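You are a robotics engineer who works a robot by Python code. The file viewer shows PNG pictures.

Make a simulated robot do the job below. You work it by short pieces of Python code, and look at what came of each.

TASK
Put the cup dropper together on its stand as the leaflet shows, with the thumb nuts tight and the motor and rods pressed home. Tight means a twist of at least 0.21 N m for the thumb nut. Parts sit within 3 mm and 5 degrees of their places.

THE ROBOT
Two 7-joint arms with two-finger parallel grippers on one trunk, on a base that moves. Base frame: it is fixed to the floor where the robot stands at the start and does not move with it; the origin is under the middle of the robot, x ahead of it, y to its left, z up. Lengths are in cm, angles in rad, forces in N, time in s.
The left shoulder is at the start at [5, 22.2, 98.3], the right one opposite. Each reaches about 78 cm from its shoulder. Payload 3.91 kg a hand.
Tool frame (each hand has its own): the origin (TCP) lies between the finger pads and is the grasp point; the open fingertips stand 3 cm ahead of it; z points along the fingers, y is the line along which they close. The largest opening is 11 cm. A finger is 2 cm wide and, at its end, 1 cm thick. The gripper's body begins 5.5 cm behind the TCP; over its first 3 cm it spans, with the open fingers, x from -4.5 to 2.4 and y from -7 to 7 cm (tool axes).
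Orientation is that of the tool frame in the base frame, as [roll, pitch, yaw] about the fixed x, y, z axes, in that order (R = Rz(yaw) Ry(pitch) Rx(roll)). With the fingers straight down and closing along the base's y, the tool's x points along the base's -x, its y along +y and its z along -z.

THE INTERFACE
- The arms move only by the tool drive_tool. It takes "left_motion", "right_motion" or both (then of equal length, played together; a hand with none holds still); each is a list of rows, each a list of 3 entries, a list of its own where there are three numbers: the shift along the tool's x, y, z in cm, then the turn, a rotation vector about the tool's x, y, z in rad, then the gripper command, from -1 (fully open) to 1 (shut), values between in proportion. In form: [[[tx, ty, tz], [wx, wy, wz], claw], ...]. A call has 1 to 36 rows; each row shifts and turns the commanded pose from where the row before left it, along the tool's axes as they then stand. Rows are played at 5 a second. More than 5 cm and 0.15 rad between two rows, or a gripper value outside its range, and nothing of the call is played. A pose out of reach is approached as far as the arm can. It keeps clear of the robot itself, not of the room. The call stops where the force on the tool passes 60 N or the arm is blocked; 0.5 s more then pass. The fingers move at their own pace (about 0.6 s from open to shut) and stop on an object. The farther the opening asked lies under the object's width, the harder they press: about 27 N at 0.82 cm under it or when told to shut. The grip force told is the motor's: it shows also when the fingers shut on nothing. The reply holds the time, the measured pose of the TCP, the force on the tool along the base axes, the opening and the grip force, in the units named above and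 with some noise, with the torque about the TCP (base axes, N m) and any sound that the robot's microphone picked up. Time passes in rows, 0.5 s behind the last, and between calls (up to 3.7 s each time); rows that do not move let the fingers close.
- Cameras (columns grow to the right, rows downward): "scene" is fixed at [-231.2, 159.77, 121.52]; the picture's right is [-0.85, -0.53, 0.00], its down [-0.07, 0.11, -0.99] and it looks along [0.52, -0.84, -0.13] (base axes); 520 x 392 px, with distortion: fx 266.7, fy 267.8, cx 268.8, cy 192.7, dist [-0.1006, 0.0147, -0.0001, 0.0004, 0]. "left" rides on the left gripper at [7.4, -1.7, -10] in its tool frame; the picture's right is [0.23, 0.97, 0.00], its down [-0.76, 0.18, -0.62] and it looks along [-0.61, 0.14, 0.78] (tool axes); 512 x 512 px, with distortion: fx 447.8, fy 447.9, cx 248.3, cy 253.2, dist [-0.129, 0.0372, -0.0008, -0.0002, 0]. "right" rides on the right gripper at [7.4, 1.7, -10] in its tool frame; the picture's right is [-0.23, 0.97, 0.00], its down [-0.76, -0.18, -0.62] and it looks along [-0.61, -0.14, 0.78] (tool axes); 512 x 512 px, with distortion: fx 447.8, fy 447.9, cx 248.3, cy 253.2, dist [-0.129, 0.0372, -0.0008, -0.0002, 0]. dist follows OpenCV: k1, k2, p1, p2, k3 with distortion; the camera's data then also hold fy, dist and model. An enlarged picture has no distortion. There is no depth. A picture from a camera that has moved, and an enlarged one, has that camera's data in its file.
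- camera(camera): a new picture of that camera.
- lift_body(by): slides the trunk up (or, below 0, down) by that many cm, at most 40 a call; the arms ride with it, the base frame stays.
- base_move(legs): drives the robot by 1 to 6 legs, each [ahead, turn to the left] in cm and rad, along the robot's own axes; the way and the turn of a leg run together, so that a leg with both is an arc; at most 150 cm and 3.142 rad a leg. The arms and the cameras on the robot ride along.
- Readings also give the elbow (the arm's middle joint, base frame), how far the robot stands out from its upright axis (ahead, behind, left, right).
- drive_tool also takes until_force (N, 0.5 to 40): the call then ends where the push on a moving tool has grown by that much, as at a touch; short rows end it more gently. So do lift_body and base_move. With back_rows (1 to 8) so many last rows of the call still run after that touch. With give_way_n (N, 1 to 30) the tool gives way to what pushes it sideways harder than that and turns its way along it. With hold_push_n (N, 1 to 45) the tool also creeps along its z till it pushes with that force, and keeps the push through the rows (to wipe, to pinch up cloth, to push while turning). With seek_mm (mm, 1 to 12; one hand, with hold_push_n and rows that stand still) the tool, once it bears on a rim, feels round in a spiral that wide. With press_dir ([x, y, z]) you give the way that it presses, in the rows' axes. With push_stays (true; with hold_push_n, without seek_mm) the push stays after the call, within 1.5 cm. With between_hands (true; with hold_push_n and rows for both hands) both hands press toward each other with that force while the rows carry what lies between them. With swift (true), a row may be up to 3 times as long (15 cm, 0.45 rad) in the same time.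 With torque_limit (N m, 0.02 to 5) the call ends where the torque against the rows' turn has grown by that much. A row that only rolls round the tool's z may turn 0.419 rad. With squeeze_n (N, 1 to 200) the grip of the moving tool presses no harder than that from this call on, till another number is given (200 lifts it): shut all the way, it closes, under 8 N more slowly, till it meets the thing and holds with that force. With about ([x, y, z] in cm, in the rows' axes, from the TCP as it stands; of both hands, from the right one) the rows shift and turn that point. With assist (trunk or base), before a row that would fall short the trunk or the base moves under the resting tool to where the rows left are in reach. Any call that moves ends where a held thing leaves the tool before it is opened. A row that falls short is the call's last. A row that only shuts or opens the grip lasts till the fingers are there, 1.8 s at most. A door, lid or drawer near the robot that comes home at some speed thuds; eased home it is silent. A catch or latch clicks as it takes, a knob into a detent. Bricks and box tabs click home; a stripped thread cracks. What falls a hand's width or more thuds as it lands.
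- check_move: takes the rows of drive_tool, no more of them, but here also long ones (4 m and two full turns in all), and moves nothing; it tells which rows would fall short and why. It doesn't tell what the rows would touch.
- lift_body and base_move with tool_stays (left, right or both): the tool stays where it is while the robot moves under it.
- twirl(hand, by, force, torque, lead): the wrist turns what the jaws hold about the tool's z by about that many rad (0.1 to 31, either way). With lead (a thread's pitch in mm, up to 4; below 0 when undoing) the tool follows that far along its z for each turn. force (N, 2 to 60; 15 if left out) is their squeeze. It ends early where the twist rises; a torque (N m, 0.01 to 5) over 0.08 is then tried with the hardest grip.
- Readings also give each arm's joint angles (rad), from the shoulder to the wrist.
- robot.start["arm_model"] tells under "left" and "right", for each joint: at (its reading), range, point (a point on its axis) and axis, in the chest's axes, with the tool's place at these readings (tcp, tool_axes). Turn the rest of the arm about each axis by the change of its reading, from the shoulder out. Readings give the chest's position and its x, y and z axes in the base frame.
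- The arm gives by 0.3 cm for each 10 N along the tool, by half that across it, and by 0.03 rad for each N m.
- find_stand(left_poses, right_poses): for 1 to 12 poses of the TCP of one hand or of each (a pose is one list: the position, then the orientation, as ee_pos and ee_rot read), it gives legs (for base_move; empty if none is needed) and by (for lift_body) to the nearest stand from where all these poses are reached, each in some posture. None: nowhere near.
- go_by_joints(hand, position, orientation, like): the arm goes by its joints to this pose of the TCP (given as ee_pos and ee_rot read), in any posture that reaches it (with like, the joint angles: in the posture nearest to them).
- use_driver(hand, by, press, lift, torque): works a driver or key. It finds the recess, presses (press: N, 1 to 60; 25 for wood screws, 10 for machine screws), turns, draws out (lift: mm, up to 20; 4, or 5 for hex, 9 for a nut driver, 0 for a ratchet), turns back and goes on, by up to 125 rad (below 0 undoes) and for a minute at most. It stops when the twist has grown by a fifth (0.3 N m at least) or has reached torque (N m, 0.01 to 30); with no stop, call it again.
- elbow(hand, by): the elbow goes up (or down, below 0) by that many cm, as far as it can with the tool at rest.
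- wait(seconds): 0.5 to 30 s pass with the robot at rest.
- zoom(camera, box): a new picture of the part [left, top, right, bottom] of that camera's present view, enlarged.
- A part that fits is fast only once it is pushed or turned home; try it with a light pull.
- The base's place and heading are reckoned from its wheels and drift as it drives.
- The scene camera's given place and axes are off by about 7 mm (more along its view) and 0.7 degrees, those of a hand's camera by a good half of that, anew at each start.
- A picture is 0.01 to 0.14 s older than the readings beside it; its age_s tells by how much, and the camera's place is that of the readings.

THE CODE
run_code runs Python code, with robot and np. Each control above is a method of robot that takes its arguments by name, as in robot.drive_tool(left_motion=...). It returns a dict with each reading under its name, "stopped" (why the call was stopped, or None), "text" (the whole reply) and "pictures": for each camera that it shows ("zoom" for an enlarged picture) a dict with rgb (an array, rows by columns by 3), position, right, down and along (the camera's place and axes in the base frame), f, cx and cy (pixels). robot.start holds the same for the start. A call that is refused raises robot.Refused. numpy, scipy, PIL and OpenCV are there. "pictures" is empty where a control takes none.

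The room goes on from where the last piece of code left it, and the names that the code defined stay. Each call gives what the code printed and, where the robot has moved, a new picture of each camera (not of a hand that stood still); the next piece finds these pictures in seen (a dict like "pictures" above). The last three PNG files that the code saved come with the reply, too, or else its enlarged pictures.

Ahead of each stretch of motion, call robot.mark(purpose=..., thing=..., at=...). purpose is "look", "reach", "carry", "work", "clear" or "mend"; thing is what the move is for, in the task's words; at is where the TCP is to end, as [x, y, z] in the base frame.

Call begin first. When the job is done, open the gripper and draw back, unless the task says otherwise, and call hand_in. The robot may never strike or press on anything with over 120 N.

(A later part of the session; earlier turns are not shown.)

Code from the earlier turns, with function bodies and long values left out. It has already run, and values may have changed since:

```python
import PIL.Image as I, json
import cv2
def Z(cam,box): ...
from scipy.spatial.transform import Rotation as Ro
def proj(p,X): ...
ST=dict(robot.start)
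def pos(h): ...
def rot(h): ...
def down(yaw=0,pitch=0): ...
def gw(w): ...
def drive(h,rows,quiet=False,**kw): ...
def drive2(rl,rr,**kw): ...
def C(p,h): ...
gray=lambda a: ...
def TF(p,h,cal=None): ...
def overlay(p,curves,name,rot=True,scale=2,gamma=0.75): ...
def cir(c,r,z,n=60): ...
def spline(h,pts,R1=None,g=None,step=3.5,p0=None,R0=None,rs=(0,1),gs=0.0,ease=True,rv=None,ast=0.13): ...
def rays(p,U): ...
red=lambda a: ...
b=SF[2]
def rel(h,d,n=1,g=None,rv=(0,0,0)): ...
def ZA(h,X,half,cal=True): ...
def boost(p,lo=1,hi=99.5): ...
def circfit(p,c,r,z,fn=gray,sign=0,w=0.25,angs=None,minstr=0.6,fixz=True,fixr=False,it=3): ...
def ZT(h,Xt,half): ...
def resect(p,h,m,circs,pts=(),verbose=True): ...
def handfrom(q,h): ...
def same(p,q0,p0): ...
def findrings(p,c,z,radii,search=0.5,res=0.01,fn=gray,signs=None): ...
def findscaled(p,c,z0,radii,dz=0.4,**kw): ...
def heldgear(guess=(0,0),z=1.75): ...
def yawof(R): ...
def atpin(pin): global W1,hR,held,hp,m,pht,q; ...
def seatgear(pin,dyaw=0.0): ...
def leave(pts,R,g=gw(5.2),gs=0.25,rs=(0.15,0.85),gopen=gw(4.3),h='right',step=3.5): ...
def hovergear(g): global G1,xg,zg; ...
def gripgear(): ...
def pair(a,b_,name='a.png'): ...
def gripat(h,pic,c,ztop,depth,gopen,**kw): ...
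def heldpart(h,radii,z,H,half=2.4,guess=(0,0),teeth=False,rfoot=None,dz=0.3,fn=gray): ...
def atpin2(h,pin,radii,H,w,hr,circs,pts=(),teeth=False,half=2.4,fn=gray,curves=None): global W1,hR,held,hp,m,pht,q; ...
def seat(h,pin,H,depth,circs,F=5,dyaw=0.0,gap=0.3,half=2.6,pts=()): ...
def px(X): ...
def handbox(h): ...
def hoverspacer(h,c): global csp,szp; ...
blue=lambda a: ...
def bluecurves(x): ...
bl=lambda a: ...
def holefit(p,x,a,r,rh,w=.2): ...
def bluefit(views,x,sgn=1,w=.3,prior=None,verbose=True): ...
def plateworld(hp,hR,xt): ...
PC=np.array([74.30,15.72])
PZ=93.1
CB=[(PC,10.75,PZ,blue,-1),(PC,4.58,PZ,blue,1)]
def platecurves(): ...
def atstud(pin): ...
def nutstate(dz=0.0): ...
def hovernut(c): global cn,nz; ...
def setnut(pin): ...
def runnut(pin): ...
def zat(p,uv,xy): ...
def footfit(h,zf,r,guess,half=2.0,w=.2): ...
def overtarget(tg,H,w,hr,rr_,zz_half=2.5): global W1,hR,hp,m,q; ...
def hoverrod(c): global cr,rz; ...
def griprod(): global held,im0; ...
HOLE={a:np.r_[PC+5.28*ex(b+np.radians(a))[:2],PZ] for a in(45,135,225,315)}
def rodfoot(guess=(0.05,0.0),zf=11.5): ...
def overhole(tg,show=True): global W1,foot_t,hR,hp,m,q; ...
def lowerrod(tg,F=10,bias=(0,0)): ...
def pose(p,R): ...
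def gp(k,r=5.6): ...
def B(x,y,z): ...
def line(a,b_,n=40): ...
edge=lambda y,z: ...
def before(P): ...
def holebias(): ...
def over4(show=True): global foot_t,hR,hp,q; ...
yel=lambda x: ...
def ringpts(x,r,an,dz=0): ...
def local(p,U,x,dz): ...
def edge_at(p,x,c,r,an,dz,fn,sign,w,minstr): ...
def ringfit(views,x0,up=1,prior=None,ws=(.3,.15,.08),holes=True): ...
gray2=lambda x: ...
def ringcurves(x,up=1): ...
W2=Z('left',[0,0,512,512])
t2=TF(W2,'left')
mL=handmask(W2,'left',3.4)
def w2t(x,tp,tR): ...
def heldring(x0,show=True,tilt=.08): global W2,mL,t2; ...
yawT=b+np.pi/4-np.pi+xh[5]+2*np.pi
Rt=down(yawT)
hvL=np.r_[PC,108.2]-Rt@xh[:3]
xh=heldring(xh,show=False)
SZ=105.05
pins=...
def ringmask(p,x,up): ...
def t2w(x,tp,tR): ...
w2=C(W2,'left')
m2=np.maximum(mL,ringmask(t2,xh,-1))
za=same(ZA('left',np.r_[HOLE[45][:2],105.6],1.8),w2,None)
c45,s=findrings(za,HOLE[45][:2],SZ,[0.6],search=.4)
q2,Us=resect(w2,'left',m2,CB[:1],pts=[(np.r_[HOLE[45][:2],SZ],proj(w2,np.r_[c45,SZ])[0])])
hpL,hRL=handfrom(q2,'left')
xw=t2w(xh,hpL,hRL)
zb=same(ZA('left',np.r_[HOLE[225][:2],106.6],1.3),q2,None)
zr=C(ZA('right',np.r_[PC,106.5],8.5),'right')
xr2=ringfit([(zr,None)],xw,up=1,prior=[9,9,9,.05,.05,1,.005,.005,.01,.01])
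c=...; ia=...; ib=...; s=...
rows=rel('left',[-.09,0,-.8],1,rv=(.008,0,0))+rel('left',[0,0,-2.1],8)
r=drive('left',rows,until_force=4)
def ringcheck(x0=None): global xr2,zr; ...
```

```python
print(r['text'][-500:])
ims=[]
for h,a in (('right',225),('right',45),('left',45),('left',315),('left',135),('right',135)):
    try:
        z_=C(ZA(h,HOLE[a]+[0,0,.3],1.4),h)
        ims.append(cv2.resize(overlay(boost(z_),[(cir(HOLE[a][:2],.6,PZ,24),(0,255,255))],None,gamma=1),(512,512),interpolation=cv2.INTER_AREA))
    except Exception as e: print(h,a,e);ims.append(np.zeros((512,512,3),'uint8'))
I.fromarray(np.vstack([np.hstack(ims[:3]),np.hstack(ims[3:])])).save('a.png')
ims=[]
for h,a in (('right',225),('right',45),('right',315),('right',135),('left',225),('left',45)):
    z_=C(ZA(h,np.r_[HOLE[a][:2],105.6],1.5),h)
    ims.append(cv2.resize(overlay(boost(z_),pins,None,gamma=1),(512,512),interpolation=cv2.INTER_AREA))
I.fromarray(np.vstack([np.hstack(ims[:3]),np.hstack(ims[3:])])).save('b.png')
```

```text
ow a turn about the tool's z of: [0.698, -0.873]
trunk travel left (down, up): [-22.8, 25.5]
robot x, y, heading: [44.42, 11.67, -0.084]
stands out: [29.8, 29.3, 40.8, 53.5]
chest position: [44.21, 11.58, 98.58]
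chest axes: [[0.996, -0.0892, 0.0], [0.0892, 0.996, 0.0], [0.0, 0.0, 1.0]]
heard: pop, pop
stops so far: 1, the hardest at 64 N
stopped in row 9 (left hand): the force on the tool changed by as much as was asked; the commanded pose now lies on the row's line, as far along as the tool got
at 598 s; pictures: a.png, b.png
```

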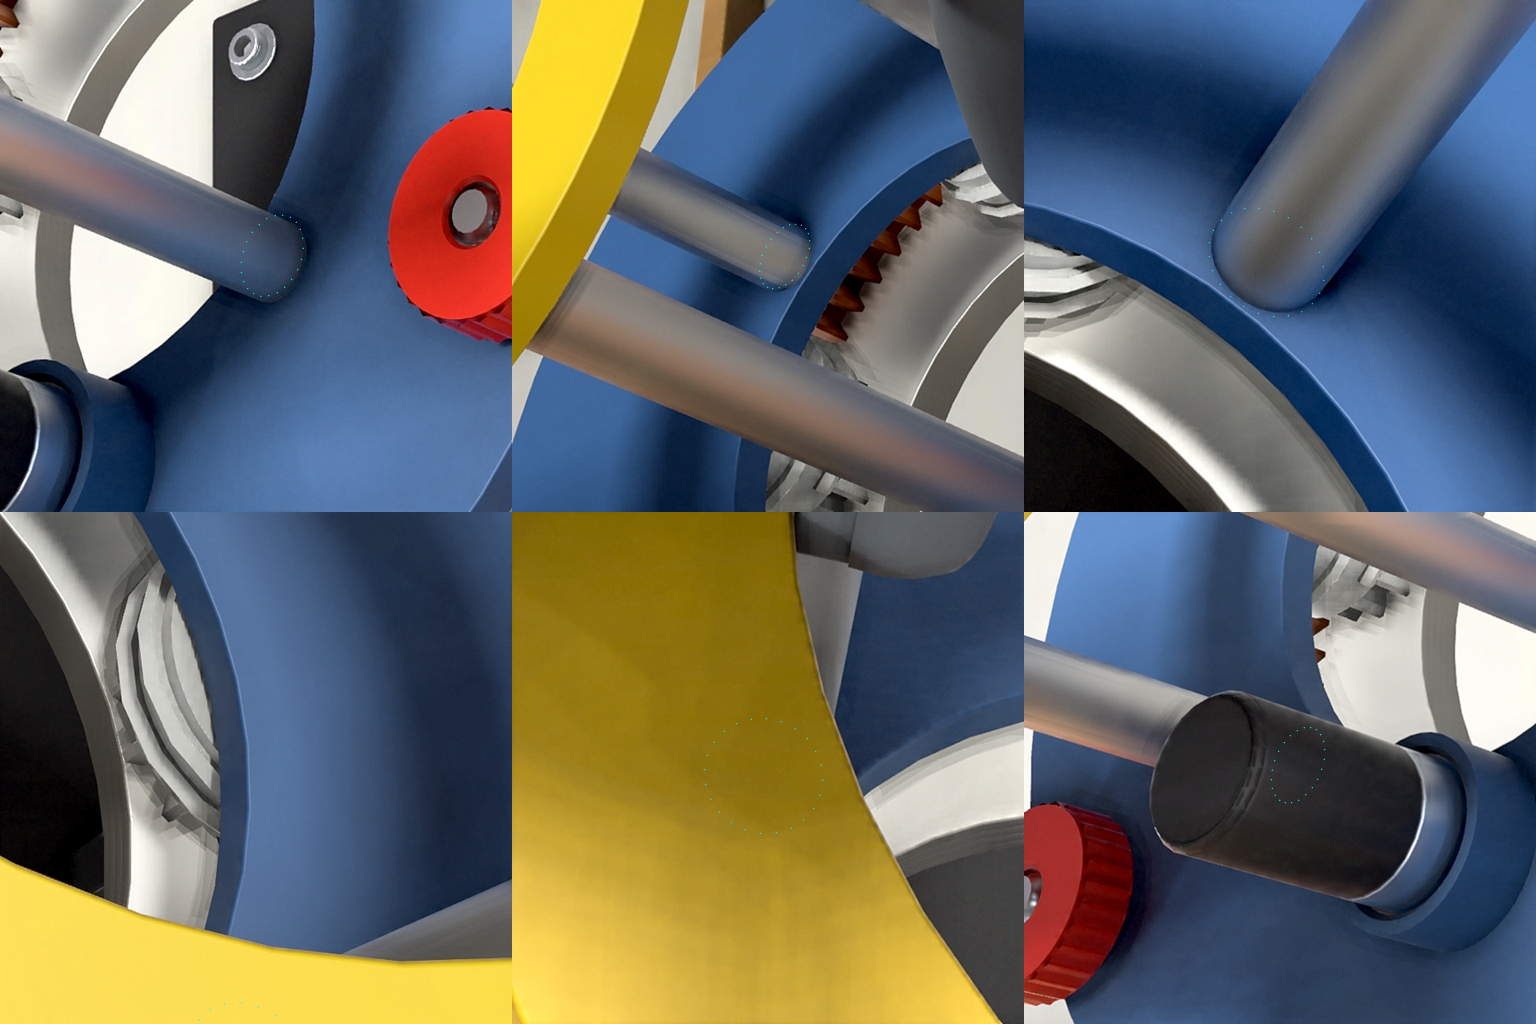

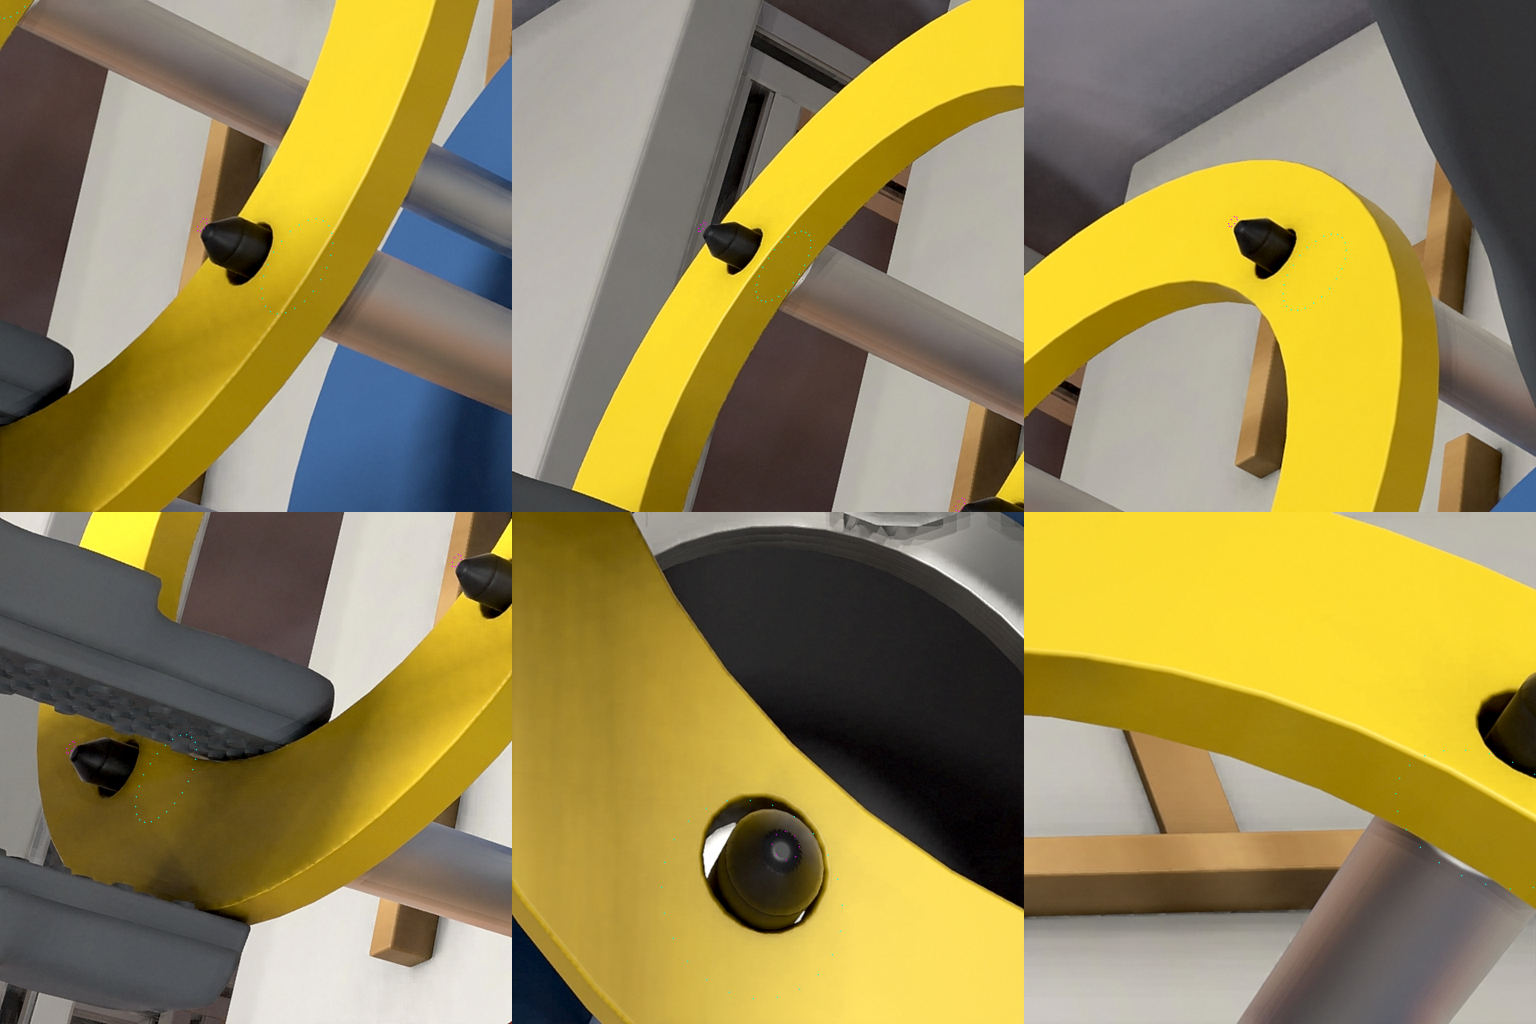

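```python
def tipfind(z_,X,search=.25):
    """the pin's tip: match the silhouette of cone and cylinder; returns a point at the guessed height"""
    prof=[(0,.08),(-.42,.3),(-.62,.3)];best=None
    g=gray(np.asarray(z_['rgb']).astype(float));g=np.log(cv2.GaussianBlur(g.astype('float32'),(0,0),1.2)+15)
    P_=proj(z_,np.vstack([cir(X[:2],r_,X[2]+dz,40) for dz,r_ in prof]));H=cv2.convexHull(P_.astype('float32'))[:,0,:].astype(float)
    seg=np.roll(H,-1,0)-H;pts=[];nr=[]
    for a_,s_ in zip(H,seg):
        L_=np.linalg.norm(s_)
        for t_ in np.arange(0,1,3/max(L_,3)): pts.append(a_+t_*s_);nr.append(np.array([s_[1],-s_[0]])/L_)
    pts=np.array(pts);nr=np.array(nr);nr*=np.sign(((pts-H.mean(0))*nr).sum(1))[:,None]
    ax=proj(z_,X)[0]-proj(z_,X-[0,0,.62])[0];k=((pts-proj(z_,X-[0,0,.62])[0])@ax)>0;pts,nr=pts[k],nr[k]
    sc=z_['f']/np.linalg.norm(X-z_['position']);n=int(search*sc);gx=cv2.Sobel(g,cv2.CV_32F,1,0);gy=cv2.Sobel(g,cv2.CV_32F,0,1)
    pad=n+2;gx=np.pad(gx,pad+600);gy=np.pad(gy,pad+600);S_=np.zeros((2*n+1,2*n+1))
    for (u,v),m_ in zip(np.round(pts).astype(int)+pad+600,nr):
        d=np.clip(gx[v-n:v+n+1,u-n:u+n+1]*m_[0]+gy[v-n:v+n+1,u-n:u+n+1]*m_[1],0,None);S_+=d/(d+.3)
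    i,j=np.unravel_index(np.argmax(S_),S_.shape);sh=np.array([j-n,i-n])
    return proj(z_,X)[0]+sh,pts+sh,S_.max()/len(pts)
def pinoffs(which=(45,135,225,315),holes=False,show=True):
    global xh,xr2
    xh=heldring(xh,show=False);w2=C(W2,'left');tp,tR_=handfrom(w2,'left');xw=t2w(xh,tp,tR_)
    zr=C(ZA('right',np.r_[PC,xw[2]],8.5),'right');xr2=ringfit([(zr,None)],xw,up=1,prior=[9,9,9,.01,.01,1 if holes else .001,.005,.005,.01,.01],holes=holes)
    ims=[];R_={}
    def hole(x,a): return 5.28*np.array([np.cos(x[5]+np.radians(a-45)),np.sin(x[5]+np.radians(a-45))])
    def inring(z_,uv,x):
        Rr_=Ro.from_rotvec([x[3],x[4],0]).as_matrix();return (z_['position']-x[:3])@Rr_,rays(z_,np.array([uv]))[0]@Rr_
    for h,a in [('left',225)]+[('right',a) for a in which]:
        X=np.r_[HOLE[a][:2],106.47];z_=same(ZA(h,X-[0,0,.3],1.2),w2 if h=='left' else zr,None)
        uv,pts,s=tipfind(z_,X,.3);R_[h,a]=inring(z_,uv,xw if h=='left' else xr2)
        im=np.ascontiguousarray(np.asarray(boost(z_)['rgb']).astype('uint8'))
        for u,v in pts: cv2.circle(im,(int(round(u)),int(round(v))),1,(0,255,0),-1)
        cv2.circle(im,tuple(int(round(t_)) for t_ in uv),2,(255,0,0),-1);ims.append(im[::-1,::-1])
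    o,d=R_['left',225];zs=[]
    if 225 in which:
        o2,d2=R_['right',225];t_=np.linalg.lstsq(np.c_[d,-d2],o2-o,rcond=None)[0];A_,B_=o+d*t_[0],o2+d2*t_[1];zt=(A_[2]+B_[2])/2;print('tip over ring top',zt.round(3),'gap of rays',np.linalg.norm(A_-B_).round(3))
    else: zt=106.5-xw[2]
    out={}
    for (h,a),(o,d) in R_.items():
        out[h,a]=(o+d*(zt-o[2])/d[2])[:2]-hole(xw if h=='left' else xr2,a);print(h,a,'pin - hole',out[h,a].round(3))
    while len(ims)<6: ims.append(0*ims[0])
    if show: I.fromarray(np.vstack([np.hstack(ims[:3]),np.hstack(ims[3:])])).save('a.png')
    return out,zt
out,zt=pinoffs()
```

```text
[ 0.016 -5.517  2.394  0.009  0.004 -2.607  6.56   4.579  0.629  0.387] [(6, 0, None, 6, 0.021), (6, 1, None, 13, 0.006), (7, 0, None, 30, 0.006), (7, 1, None, 16, 0.012), (9, 0, 0, 14, 0.007), (9, 0, 2, 24, 0.005)]
[ 74.249  15.778 105.704   0.     -0.001   0.904   6.553   4.593   0.664   0.387] [(6, 0, None, 56, 0.012), (6, 1, None, 46, 0.011), (7, 0, None, 53, 0.01), (7, 1, None, 53, 0.015)]
tip over ring top 0.71 gap of rays 0.034
left 225 pin - hole [ 0.044 -0.038]
right 45 pin - hole [ 0.012 -0.069]
right 135 pin - hole [-0.008 -0.076]
right 225 pin - hole [ 0.013 -0.026]
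right 315 pin - hole [ 0.038 -0.054]
at 598 s; pictures: a.png
```

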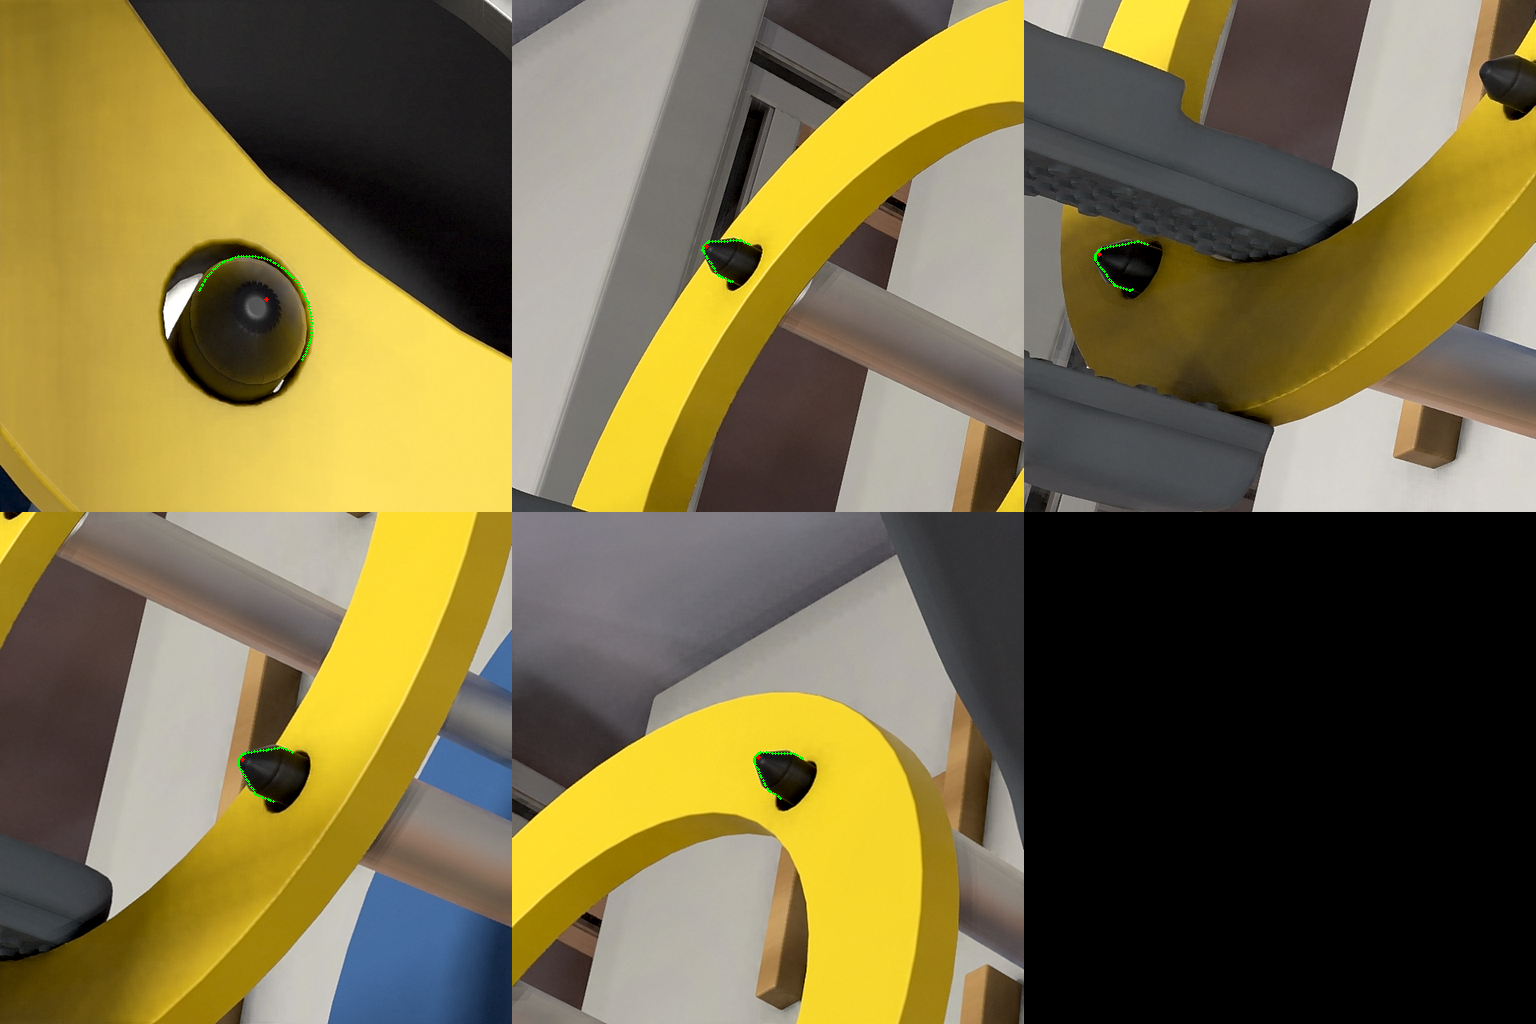

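```python
robot.mark(purpose='mend',thing='yellow ring',at=[71,43,113])
r=drive('left',rel('left',[.02,-.05,.15],1)+rel('left',[0,0,1.5],4)+rel('left',[0,0,2.4],2))
zr=C(ZA('right',np.r_[PC,105.5],8.5),'right');overlay(boost(zr),pins,'a.png',gamma=1);
```

```text
t=599.3 stopped=None
 left p=[68.83, 16.49, 112.46] rot=[-3.14, 0.005, -1.707] F=[0.0, 1.2, -0.4] T=[0.0, 0.06, 0.02] w=1.97 gf=26.8 
 left joints allow a turn about the tool's z of: [0.349, -3.491] | stops so far: 1, the hardest at 64 N
at 599 s; pictures: scene, left, a.png
```

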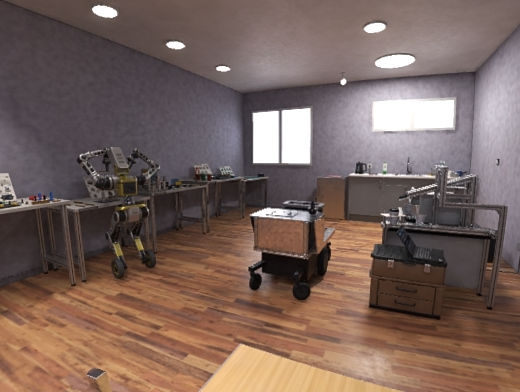

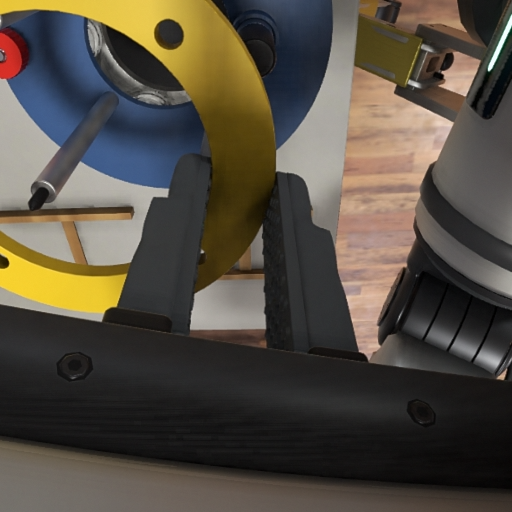

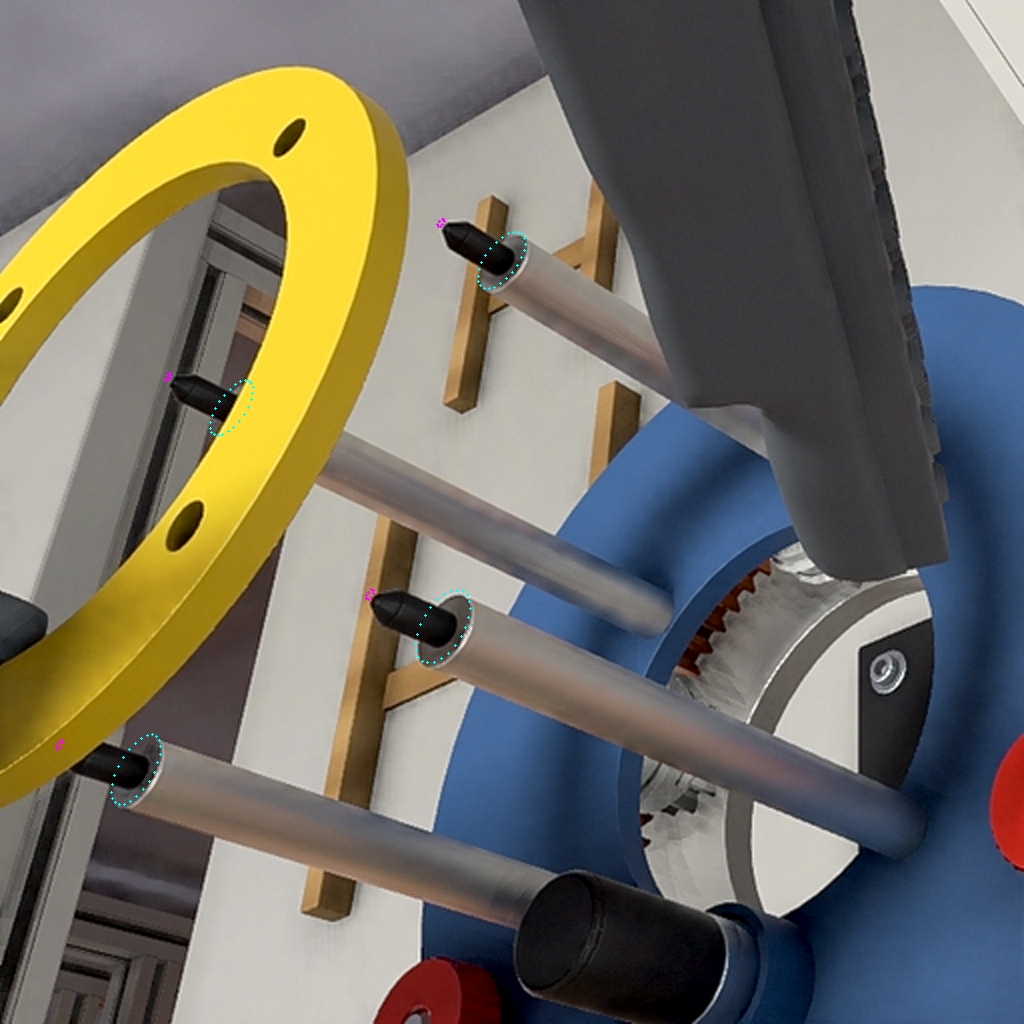

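```python
REST=(pos('right').copy(),rot('right').copy())
rowsL=spline('left',[[69.8,29,113],[71,43,113]],None,step=2.8)
g=gw(3.0);tg=HOLE[135]
rowsR=rel('right',[0,0,0],4)+spline('right',[[68,4,114.5],[69.7,15,112.7],np.r_[tg[:2],110.6]],down(-0.4),g=g,rs=(0,.8),step=2.8)
print(len(rowsL),len(rowsR),robot.check_move(left_motion=rowsL)['text'])
robot.mark(purpose='mend',thing='rod',at=[tg[0],tg[1],104.55])
r=drive2(rowsL,rowsR)
def rodtop(a,show=True):
    """where the rod's shoulder lies from the right TCP (world axes)"""
    z_=ZA('right',np.r_[HOLE[a][:2],SZ+.3],1.6);zc=C(z_,'right');tp,tR_=handfrom(zc,'right')
    zf=(SZ+tp[2]-pos('right')[2]*.5-tp[2]*.5)
    c,s=findrings(zc,HOLE[a][:2],zf,[0.6],search=.5)
    az=np.arctan2(*(zc['position'][:2]-c)[::-1])
    x,e,n=circfit(zc,c,.3,zf,w=.08,angs=az+np.radians(np.arange(-85,86,5.)),minstr=.5,fixr=True,it=2,sign=1)
    d=np.r_[x[:2],zf]-tp;print('rod',a,'rings',(c-HOLE[a][:2]).round(3),'pin base',(x[:2]-HOLE[a][:2]).round(3),e,n,'from TCP',d.round(3),'tool',(tR_.T@d).round(3))
    if show: overlay(boost(zc),[(cir(x[:2],.6,zf,30),(0,255,0)),(cir(x[:2],.3,zf,16),(255,0,0)),(cir(x[:2],.08,zf+1.42,8),(255,0,0))],'a.png',gamma=1)
    return d,tR_
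d,tR_=rodtop(135)
```

```text
11 15 left hand would fall short: row 7, 8, 9, 10, 11 (row 7: joint 1, 6 at its end (1 is at the shoulder); short by 2.2 cm and 0.0 rad; another posture of the arm reaches the last pose; with assist the robot looks for a place from which the rows are in reach)
t=601.2 stopped=None
 left p=[70.14, 32.94, 112.67] rot=[-3.14, 0.005, -1.708] F=[-0.2, -0.3, -1.0] T=[0.06, 0.03, -0.02] w=1.97 gf=26.9
 right p=[67.42, 0.42, 114.61] rot=[2.794, 0.036, 3.115] F=[-0.2, -0.2, 0.0] T=[0.03, 0.01, -0.02] w=3.0 gf=0.1 
 left hand out of reach, approached as far as the arm can: row 7 (row 7: joint 1, 6 at its end (1 is at the shoulder); short by 2.2 cm and 0.0 rad) | left joints allow a turn about the tool's z of: [2.269, -3.491] | right joints allow a turn about the tool's z of: [5.061, -1.571] | stops so far: 1, the hardest at 64 N
rod 135 rings [0.06 0.12] pin base [0.062 0.122] 0.006 35 from TCP [ 2.788 18.685 -9.637] tool [-1.917 14.312 15.533]
at 601 s; pictures: scene, right, left, a.png
```

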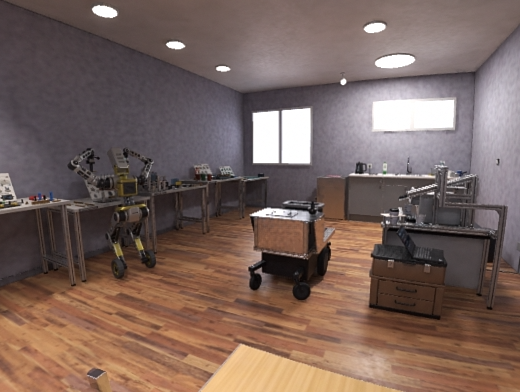

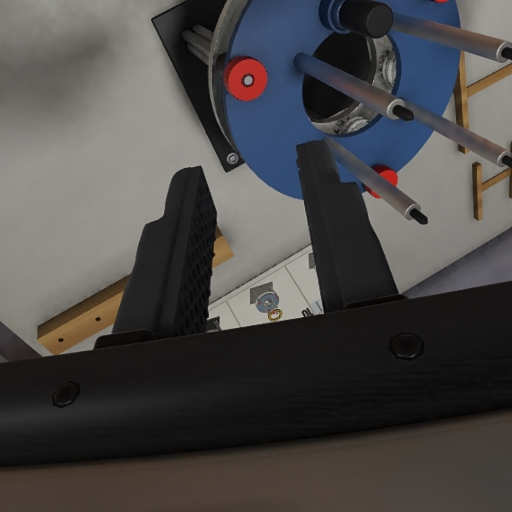

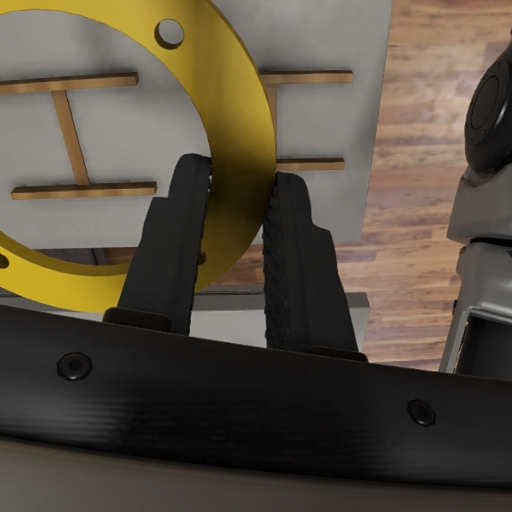

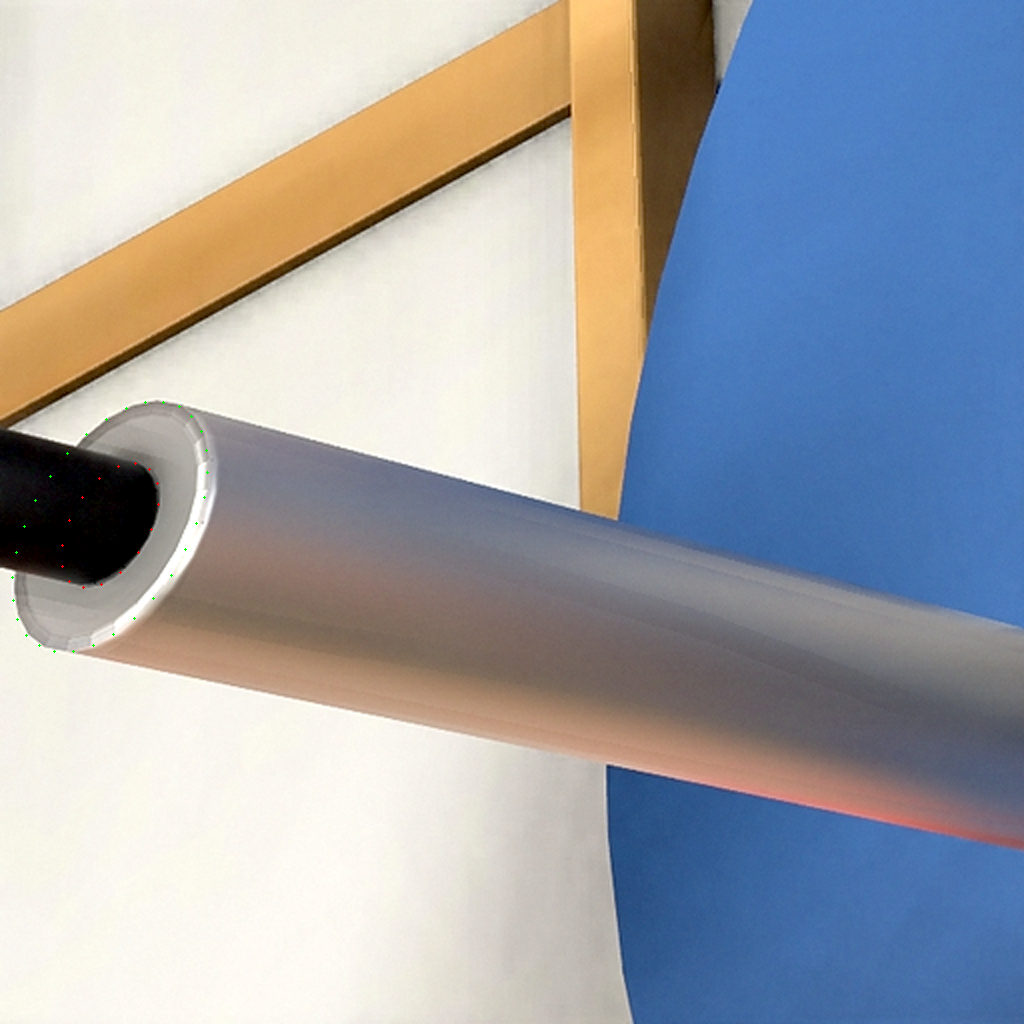

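```python
rowsL=spline('left',[[77,36.5,112.5],[85,42,110]],None,step=2.8)
c=robot.check_move(left_motion=rowsL)['text'];print(c)
rowsR=rel('right',[0,0,0],1)+spline('right',[[68.6,8,113.9],[69.7,15,112.7],np.r_[tg[:2],110.6]],down(-0.4),g=g,rs=(0,.8),step=2.6)
c2=robot.check_move(right_motion=rowsR)['text'];print(len(rowsL),len(rowsR),c2)
assert 'every row' in c and 'every row' in c2
r=drive2(rowsL,rowsR)
d,tR_=rodtop(135)
```

```text
every row is in reach
8 10 right hand would fall short: row 3, 4, 5, 6, 7, 8, 9, 10 (row 3: the arm would meet the robot's body; short by 0.9 cm and 0.035 rad; another posture of the arm reaches the last pose; with assist the robot looks for a place from which the rows are in reach)
Traceback (most recent call last):
  File "code140", line 5, in <module>
    assert 'every row' in c and 'every row' in c2
           ^^^^^^^^^^^^^^^^^^^^^^^^^^^^^^^^^^^^^^
AssertionError
at 601 s; pictures: scene
```

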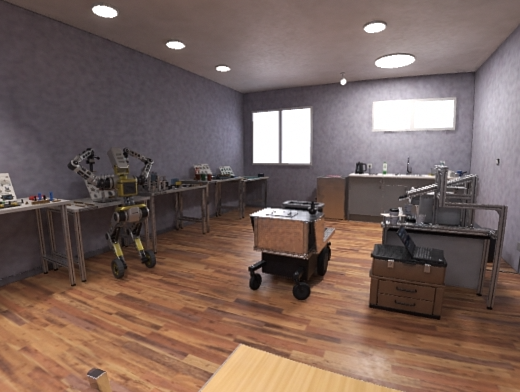

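```python
for yw in (-0.4,-0.7,-1.0):
  for pts in ([[71.5,6,113],[72.5,13,112],np.r_[tg[:2],110.6]],[[73,5,113],[74,13,112],np.r_[tg[:2],110.6]]):
    rr=spline('right',pts,down(yw),g=g,rs=(0,.7),step=2.6)
    print(yw,pts[0],len(rr),robot.check_move(right_motion=rr+[[[0,0,6],[0,0,0],g]])['text'][:220])
print(ST['right_joint angles'],ST['right_elbow'])
```

```text
-0.4 [71.5, 6, 113] 10 right hand would fall short: row 3, 4, 5, 6, 7, 8, 9, 10, 11 (row 3: the arm would meet the robot's body; short by 2.1 cm and 0.07 rad; another posture of the arm reaches the last pose; with assist the robot looks for a 
-0.4 [73, 5, 113] 10 right hand would fall short: row 3, 4, 5, 6, 7, 8, 9, 10, 11 (row 3: the arm would meet the robot's body; short by 0.5 cm and 0.017 rad; another posture of the arm reaches the last pose; with assist the robot looks for a
-0.7 [71.5, 6, 113] 10 right hand would fall short: row 3, 4, 5, 6, 7, 8, 9, 10, 11 (row 3: the arm would meet the robot's body; short by 2.7 cm and 0.14 rad; another posture of the arm reaches the last pose; with assist the robot looks for a 
-0.7 [73, 5, 113] 10 right hand would fall short: row 3, 4, 5, 6, 7, 8, 9, 10, 11 (row 3: the arm would meet the robot's body; short by 1.4 cm and 0.07 rad; another posture of the arm reaches the last pose; with assist the robot looks for a 
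-1.0 [71.5, 6, 113] 13 right hand would fall short: row 3, 4, 5, 6, 7, 8, 9, 10, 11, 12, 13, 14 (row 3: the arm would meet the robot's body; short by 1.4 cm and 0.087 rad; another posture of the arm reaches the last pose; with assist the robot
-1.0 [73, 5, 113] 13 right hand would fall short: row 4, 5, 6, 7, 8, 9, 10, 11, 12, 13, 14 (row 4: the arm would meet the robot's body; short by 1.7 cm and 0.122 rad; another posture of the arm reaches the last pose; with assist the robot lo
[2.513, 0.703, -1.415, 1.803, -0.55, 1.691, -1.785] [59.52, -29.95, 118.13]
at 601 s; pictures: scene
```

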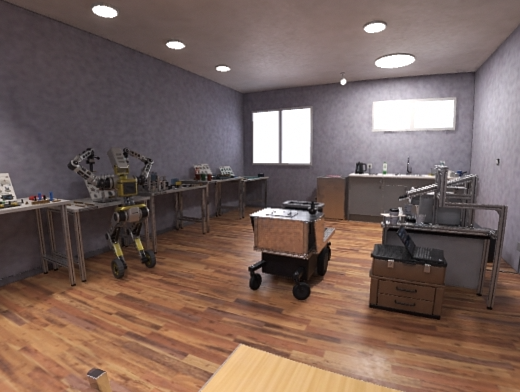

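```python
robot.mark(purpose='mend',thing='yellow ring',at=[85,42,110])
r=drive('left',rowsL)
for yw in (-0.4,-0.7):
  for pts in ([[68.6,8,113.9],[69.7,15,112.7],np.r_[tg[:2],110.6]],[[73,5,113],[74,13,112],np.r_[tg[:2],110.6]]):
    rr=spline('right',pts,down(yw),g=g,rs=(0,.7),step=2.6)
    print(yw,pts[0],len(rr),robot.check_move(right_motion=rr+[[[0,0,6],[0,0,0],g]])['text'][:220])
```

```text
t=603.2 stopped=None
 left p=[84.9, 42.1, 110.04] rot=[-3.14, 0.003, -1.708] F=[0.2, 0.0, -0.4] T=[-0.01, 0.03, 0.01] w=1.97 gf=26.8 
 left joints allow a turn about the tool's z of: [1.745, -4.189] | stops so far: 1, the hardest at 64 N
-0.4 [68.6, 8, 113.9] 9 right hand would fall short: row 2, 3, 4, 5, 6, 7, 8, 9, 10 (row 2: the arm would meet the robot's body; short by 1.0 cm and 0.035 rad; another posture of the arm reaches the last pose; with assist the robot looks for a 
-0.4 [73, 5, 113] 10 right hand would fall short: row 3, 4, 5, 6, 7, 8, 9, 10, 11 (row 3: the arm would meet the robot's body; short by 0.5 cm and 0.017 rad; another posture of the arm reaches the last pose; with assist the robot looks for a
-0.7 [68.6, 8, 113.9] 10 right hand would fall short: row 2, 3, 4, 5, 6, 7, 8, 9, 10, 11 (row 2: the arm would meet the robot's body; short by 0.9 cm and 0.052 rad; another posture of the arm reaches the last pose; with assist the robot looks fo
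-0.7 [73, 5, 113] 10 right hand would fall short: row 3, 4, 5, 6, 7, 8, 9, 10, 11 (row 3: the arm would meet the robot's body; short by 1.4 cm and 0.07 rad; another posture of the arm reaches the last pose; with assist the robot looks for a
at 603 s; pictures: scene, left
```

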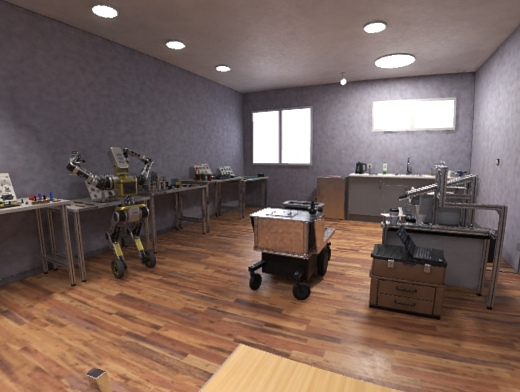

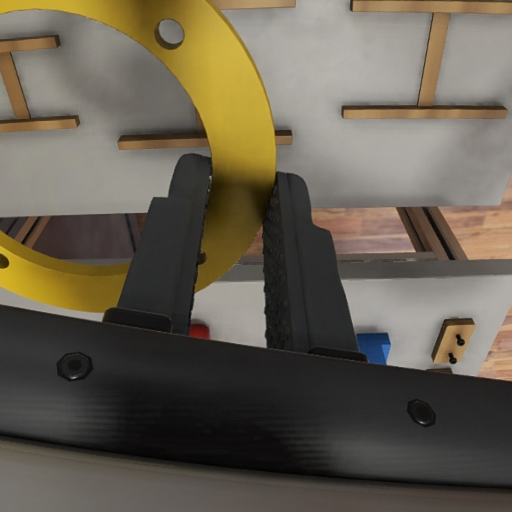

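```python
def chk(nm,pts,R_,rs=(0,1)):
    rr=spline('right',pts,R_,g=g,rs=rs,step=2.6);t=robot.check_move(right_motion=rr)['text'];print(nm,len(rr),t[:170]);return rr
p=pos('right')
chk('turn only',[p+[.01,0,0]],down(-.4))
chk('shift only',[[70,19,111]],None)
chk('shift x',[[80,0,112]],down(-.4))
chk('via 315',[[78,3,112],[78.4,12.4,110.6]],down(-.4),rs=(0,.7))
chk('via 315, 45',[[78,3,112],[78.4,12.4,110.6],[77.6,19.9,110.6]],down(-.4),rs=(0,.5))
chk('via 315, 45, 135',[[78,3,112],[78.4,12.4,110.6],[77.6,19.9,110.6],[70.1,19,110.6]],down(-.4),rs=(0,.4))
chk('via 315, 225',[[78,3,112],[78.4,12.4,110.6],[71,11.6,110.6]],down(-.4),rs=(0,.4))
chk('225 low',[[70,4,111],[71,11.6,110.6]],down(-.4),rs=(0,.8))
chk('225 yaw0',[[70,4,111],[71,11.6,110.6]],down(0),rs=(0,.8))
chk('135 yaw0',[[70,4,111],[71,11.6,111],[70.1,19,110.6]],down(0.1),rs=(0,.8));
```

```text
turn only 5 right hand would fall short: row 4 (row 4: the arm would meet the robot's body; short by 0.0 cm and 0.052 rad; the last pose is in reach with the trunk moved by 10.0 cm; 
shift only 9 right hand would fall short: row 3, 4, 5, 6, 7, 8, 9 (row 3: the arm would meet the robot's body; short by 1.4 cm and 0.0 rad; the last pose is in reach with the trunk mo
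shift x 6 every row is in reach
via 315 10 every row is in reach
via 315, 45 13 every row is in reach
via 315, 45, 135 15 every row is in reach
via 315, 225 12 every row is in reach
225 low 7 right hand would fall short: row 3, 4, 5, 6, 7 (row 3: the arm would meet the robot's body; short by 1.9 cm and 0.087 rad; another posture of the arm reaches the last pos
225 yaw0 7 right hand would fall short: row 3, 4, 5, 6, 7 (row 3: the arm would meet the robot's body; short by 0.6 cm and 0.017 rad; the last pose is in reach with the trunk moved 
135 yaw0 10 right hand would fall short: row 4, 5, 6, 7, 8, 9, 10 (row 4: the arm would meet the robot's body; short by 2.0 cm and 0.052 rad; another posture of the arm reaches the l
at 603 s; pictures: scene
```

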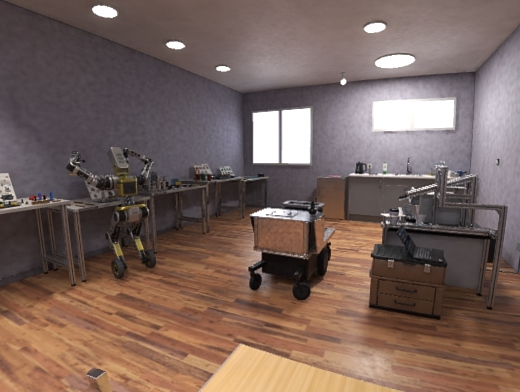

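```python
tg=HOLE[315]
robot.mark(purpose='mend',thing='rod',at=[tg[0],tg[1],104.55])
rr=spline('right',[[76.5,3,112.8],[78.3,9.5,111.3],np.r_[tg[:2],110.6]],down(-.4),g=g,rs=(0,.75),step=2.6)
c=robot.check_move(right_motion=rr)['text'];print(c);assert 'every row' in c
r=drive('right',rr)
d,tR_=rodtop(315)
```

```text
every row is in reach
t=605.3 stopped=None
 right p=[78.12, 12.49, 110.58] rot=[-3.14, 0.004, 2.741] F=[1.1, -0.4, -0.4] T=[-0.02, 0.01, 0.0] w=3.0 gf=0.0 
 right joints allow a turn about the tool's z of: [3.316, -1.571] | stops so far: 1, the hardest at 64 N
rod 315 rings [-0.07  0.07] pin base [-0.034  0.052] 0.002 35 from TCP [ 0.253  0.038 -5.599] tool [-0.204  0.136  5.6  ]
at 605 s; pictures: scene, right, a.png
```

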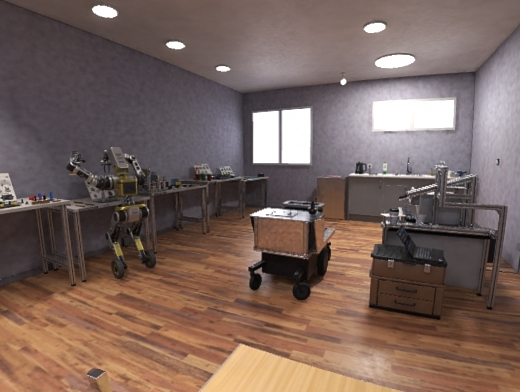

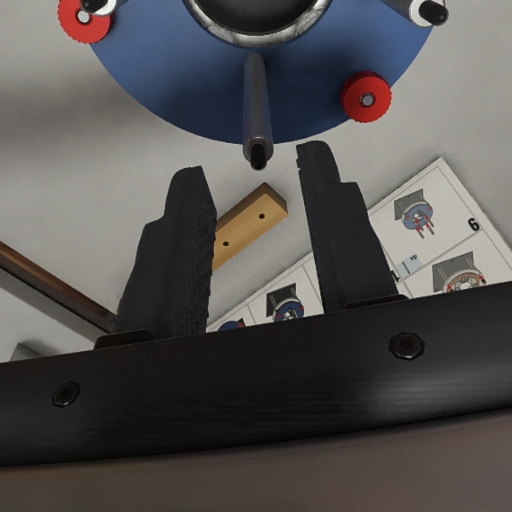

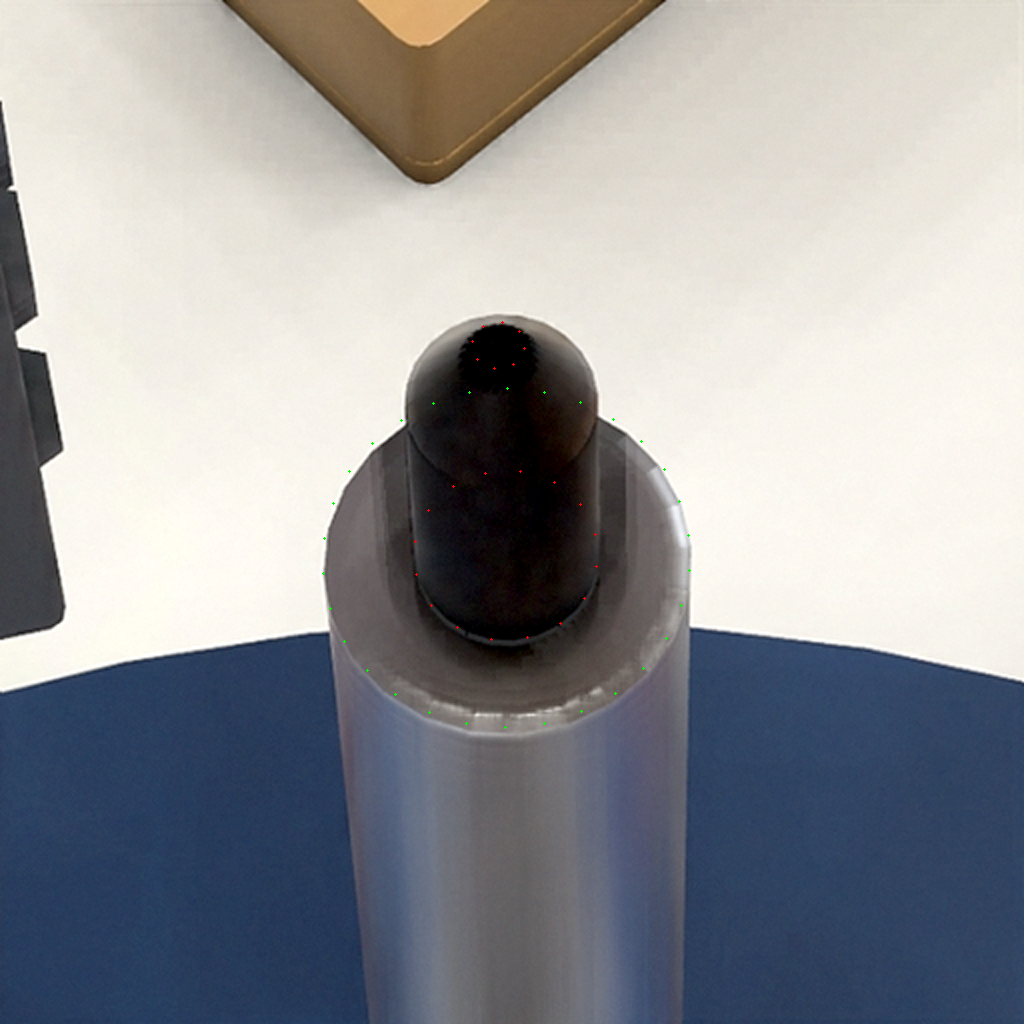

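```python
def around(d):
    g=gw(2.2);dd=d+[0,0,-.5]
    return drive('right',rel('right',dd*[1,1,.4],1,g=g)+rel('right',dd*[0,0,.45],1,g=g)+rel('right',dd*[0,0,.15],1,g=g))
def inpads(show=True):
    z_=ZT('right',[0,0,-.5],1.5);t=TF(z_,'right');zs=-(SZ-(pos('right')[2]+handfrom(C(z_,'right'),'right')[0][2])/2)
    c,s=findrings(t,(0,0),zs,[.6],search=.45)
    az=np.arctan2(*(t['position'][:2]-c)[::-1])
    x,e,n=circfit(t,c,.3,zs,w=.08,angs=az+np.radians(np.arange(-85,86,5.)),minstr=.2,fixr=True,it=2,sign=1)
    ft,_=rodfoot();print('top',c.round(3),x.round(3),e,n)
    if show: overlay(boost(t),[(cir(x[:2],.6,zs,30),(0,255,0)),(cir(x[:2],.3,zs,16),(255,0,0))],'a.png',gamma=.8)
    return x[:2],ft
r=around(d);top,ft=inpads()
```

```text
t=606.3 stopped=None
 right p=[78.71, 12.19, 104.4] rot=[3.141, 0.004, 2.741] F=[0.7, 0.4, -0.8] T=[0.01, 0.02, -0.01] w=2.19 gf=0.0 
 right joints allow a turn about the tool's z of: [5.061, -1.745] | stops so far: 1, the hardest at 64 N
foot [ 0.227  0.007  0.6   11.5  ] 0.005 37 0.75
top [0.23 0.04] [ 0.182  0.026  0.3   -0.581] 0.004 35
at 606 s; pictures: scene, right, a.png
```

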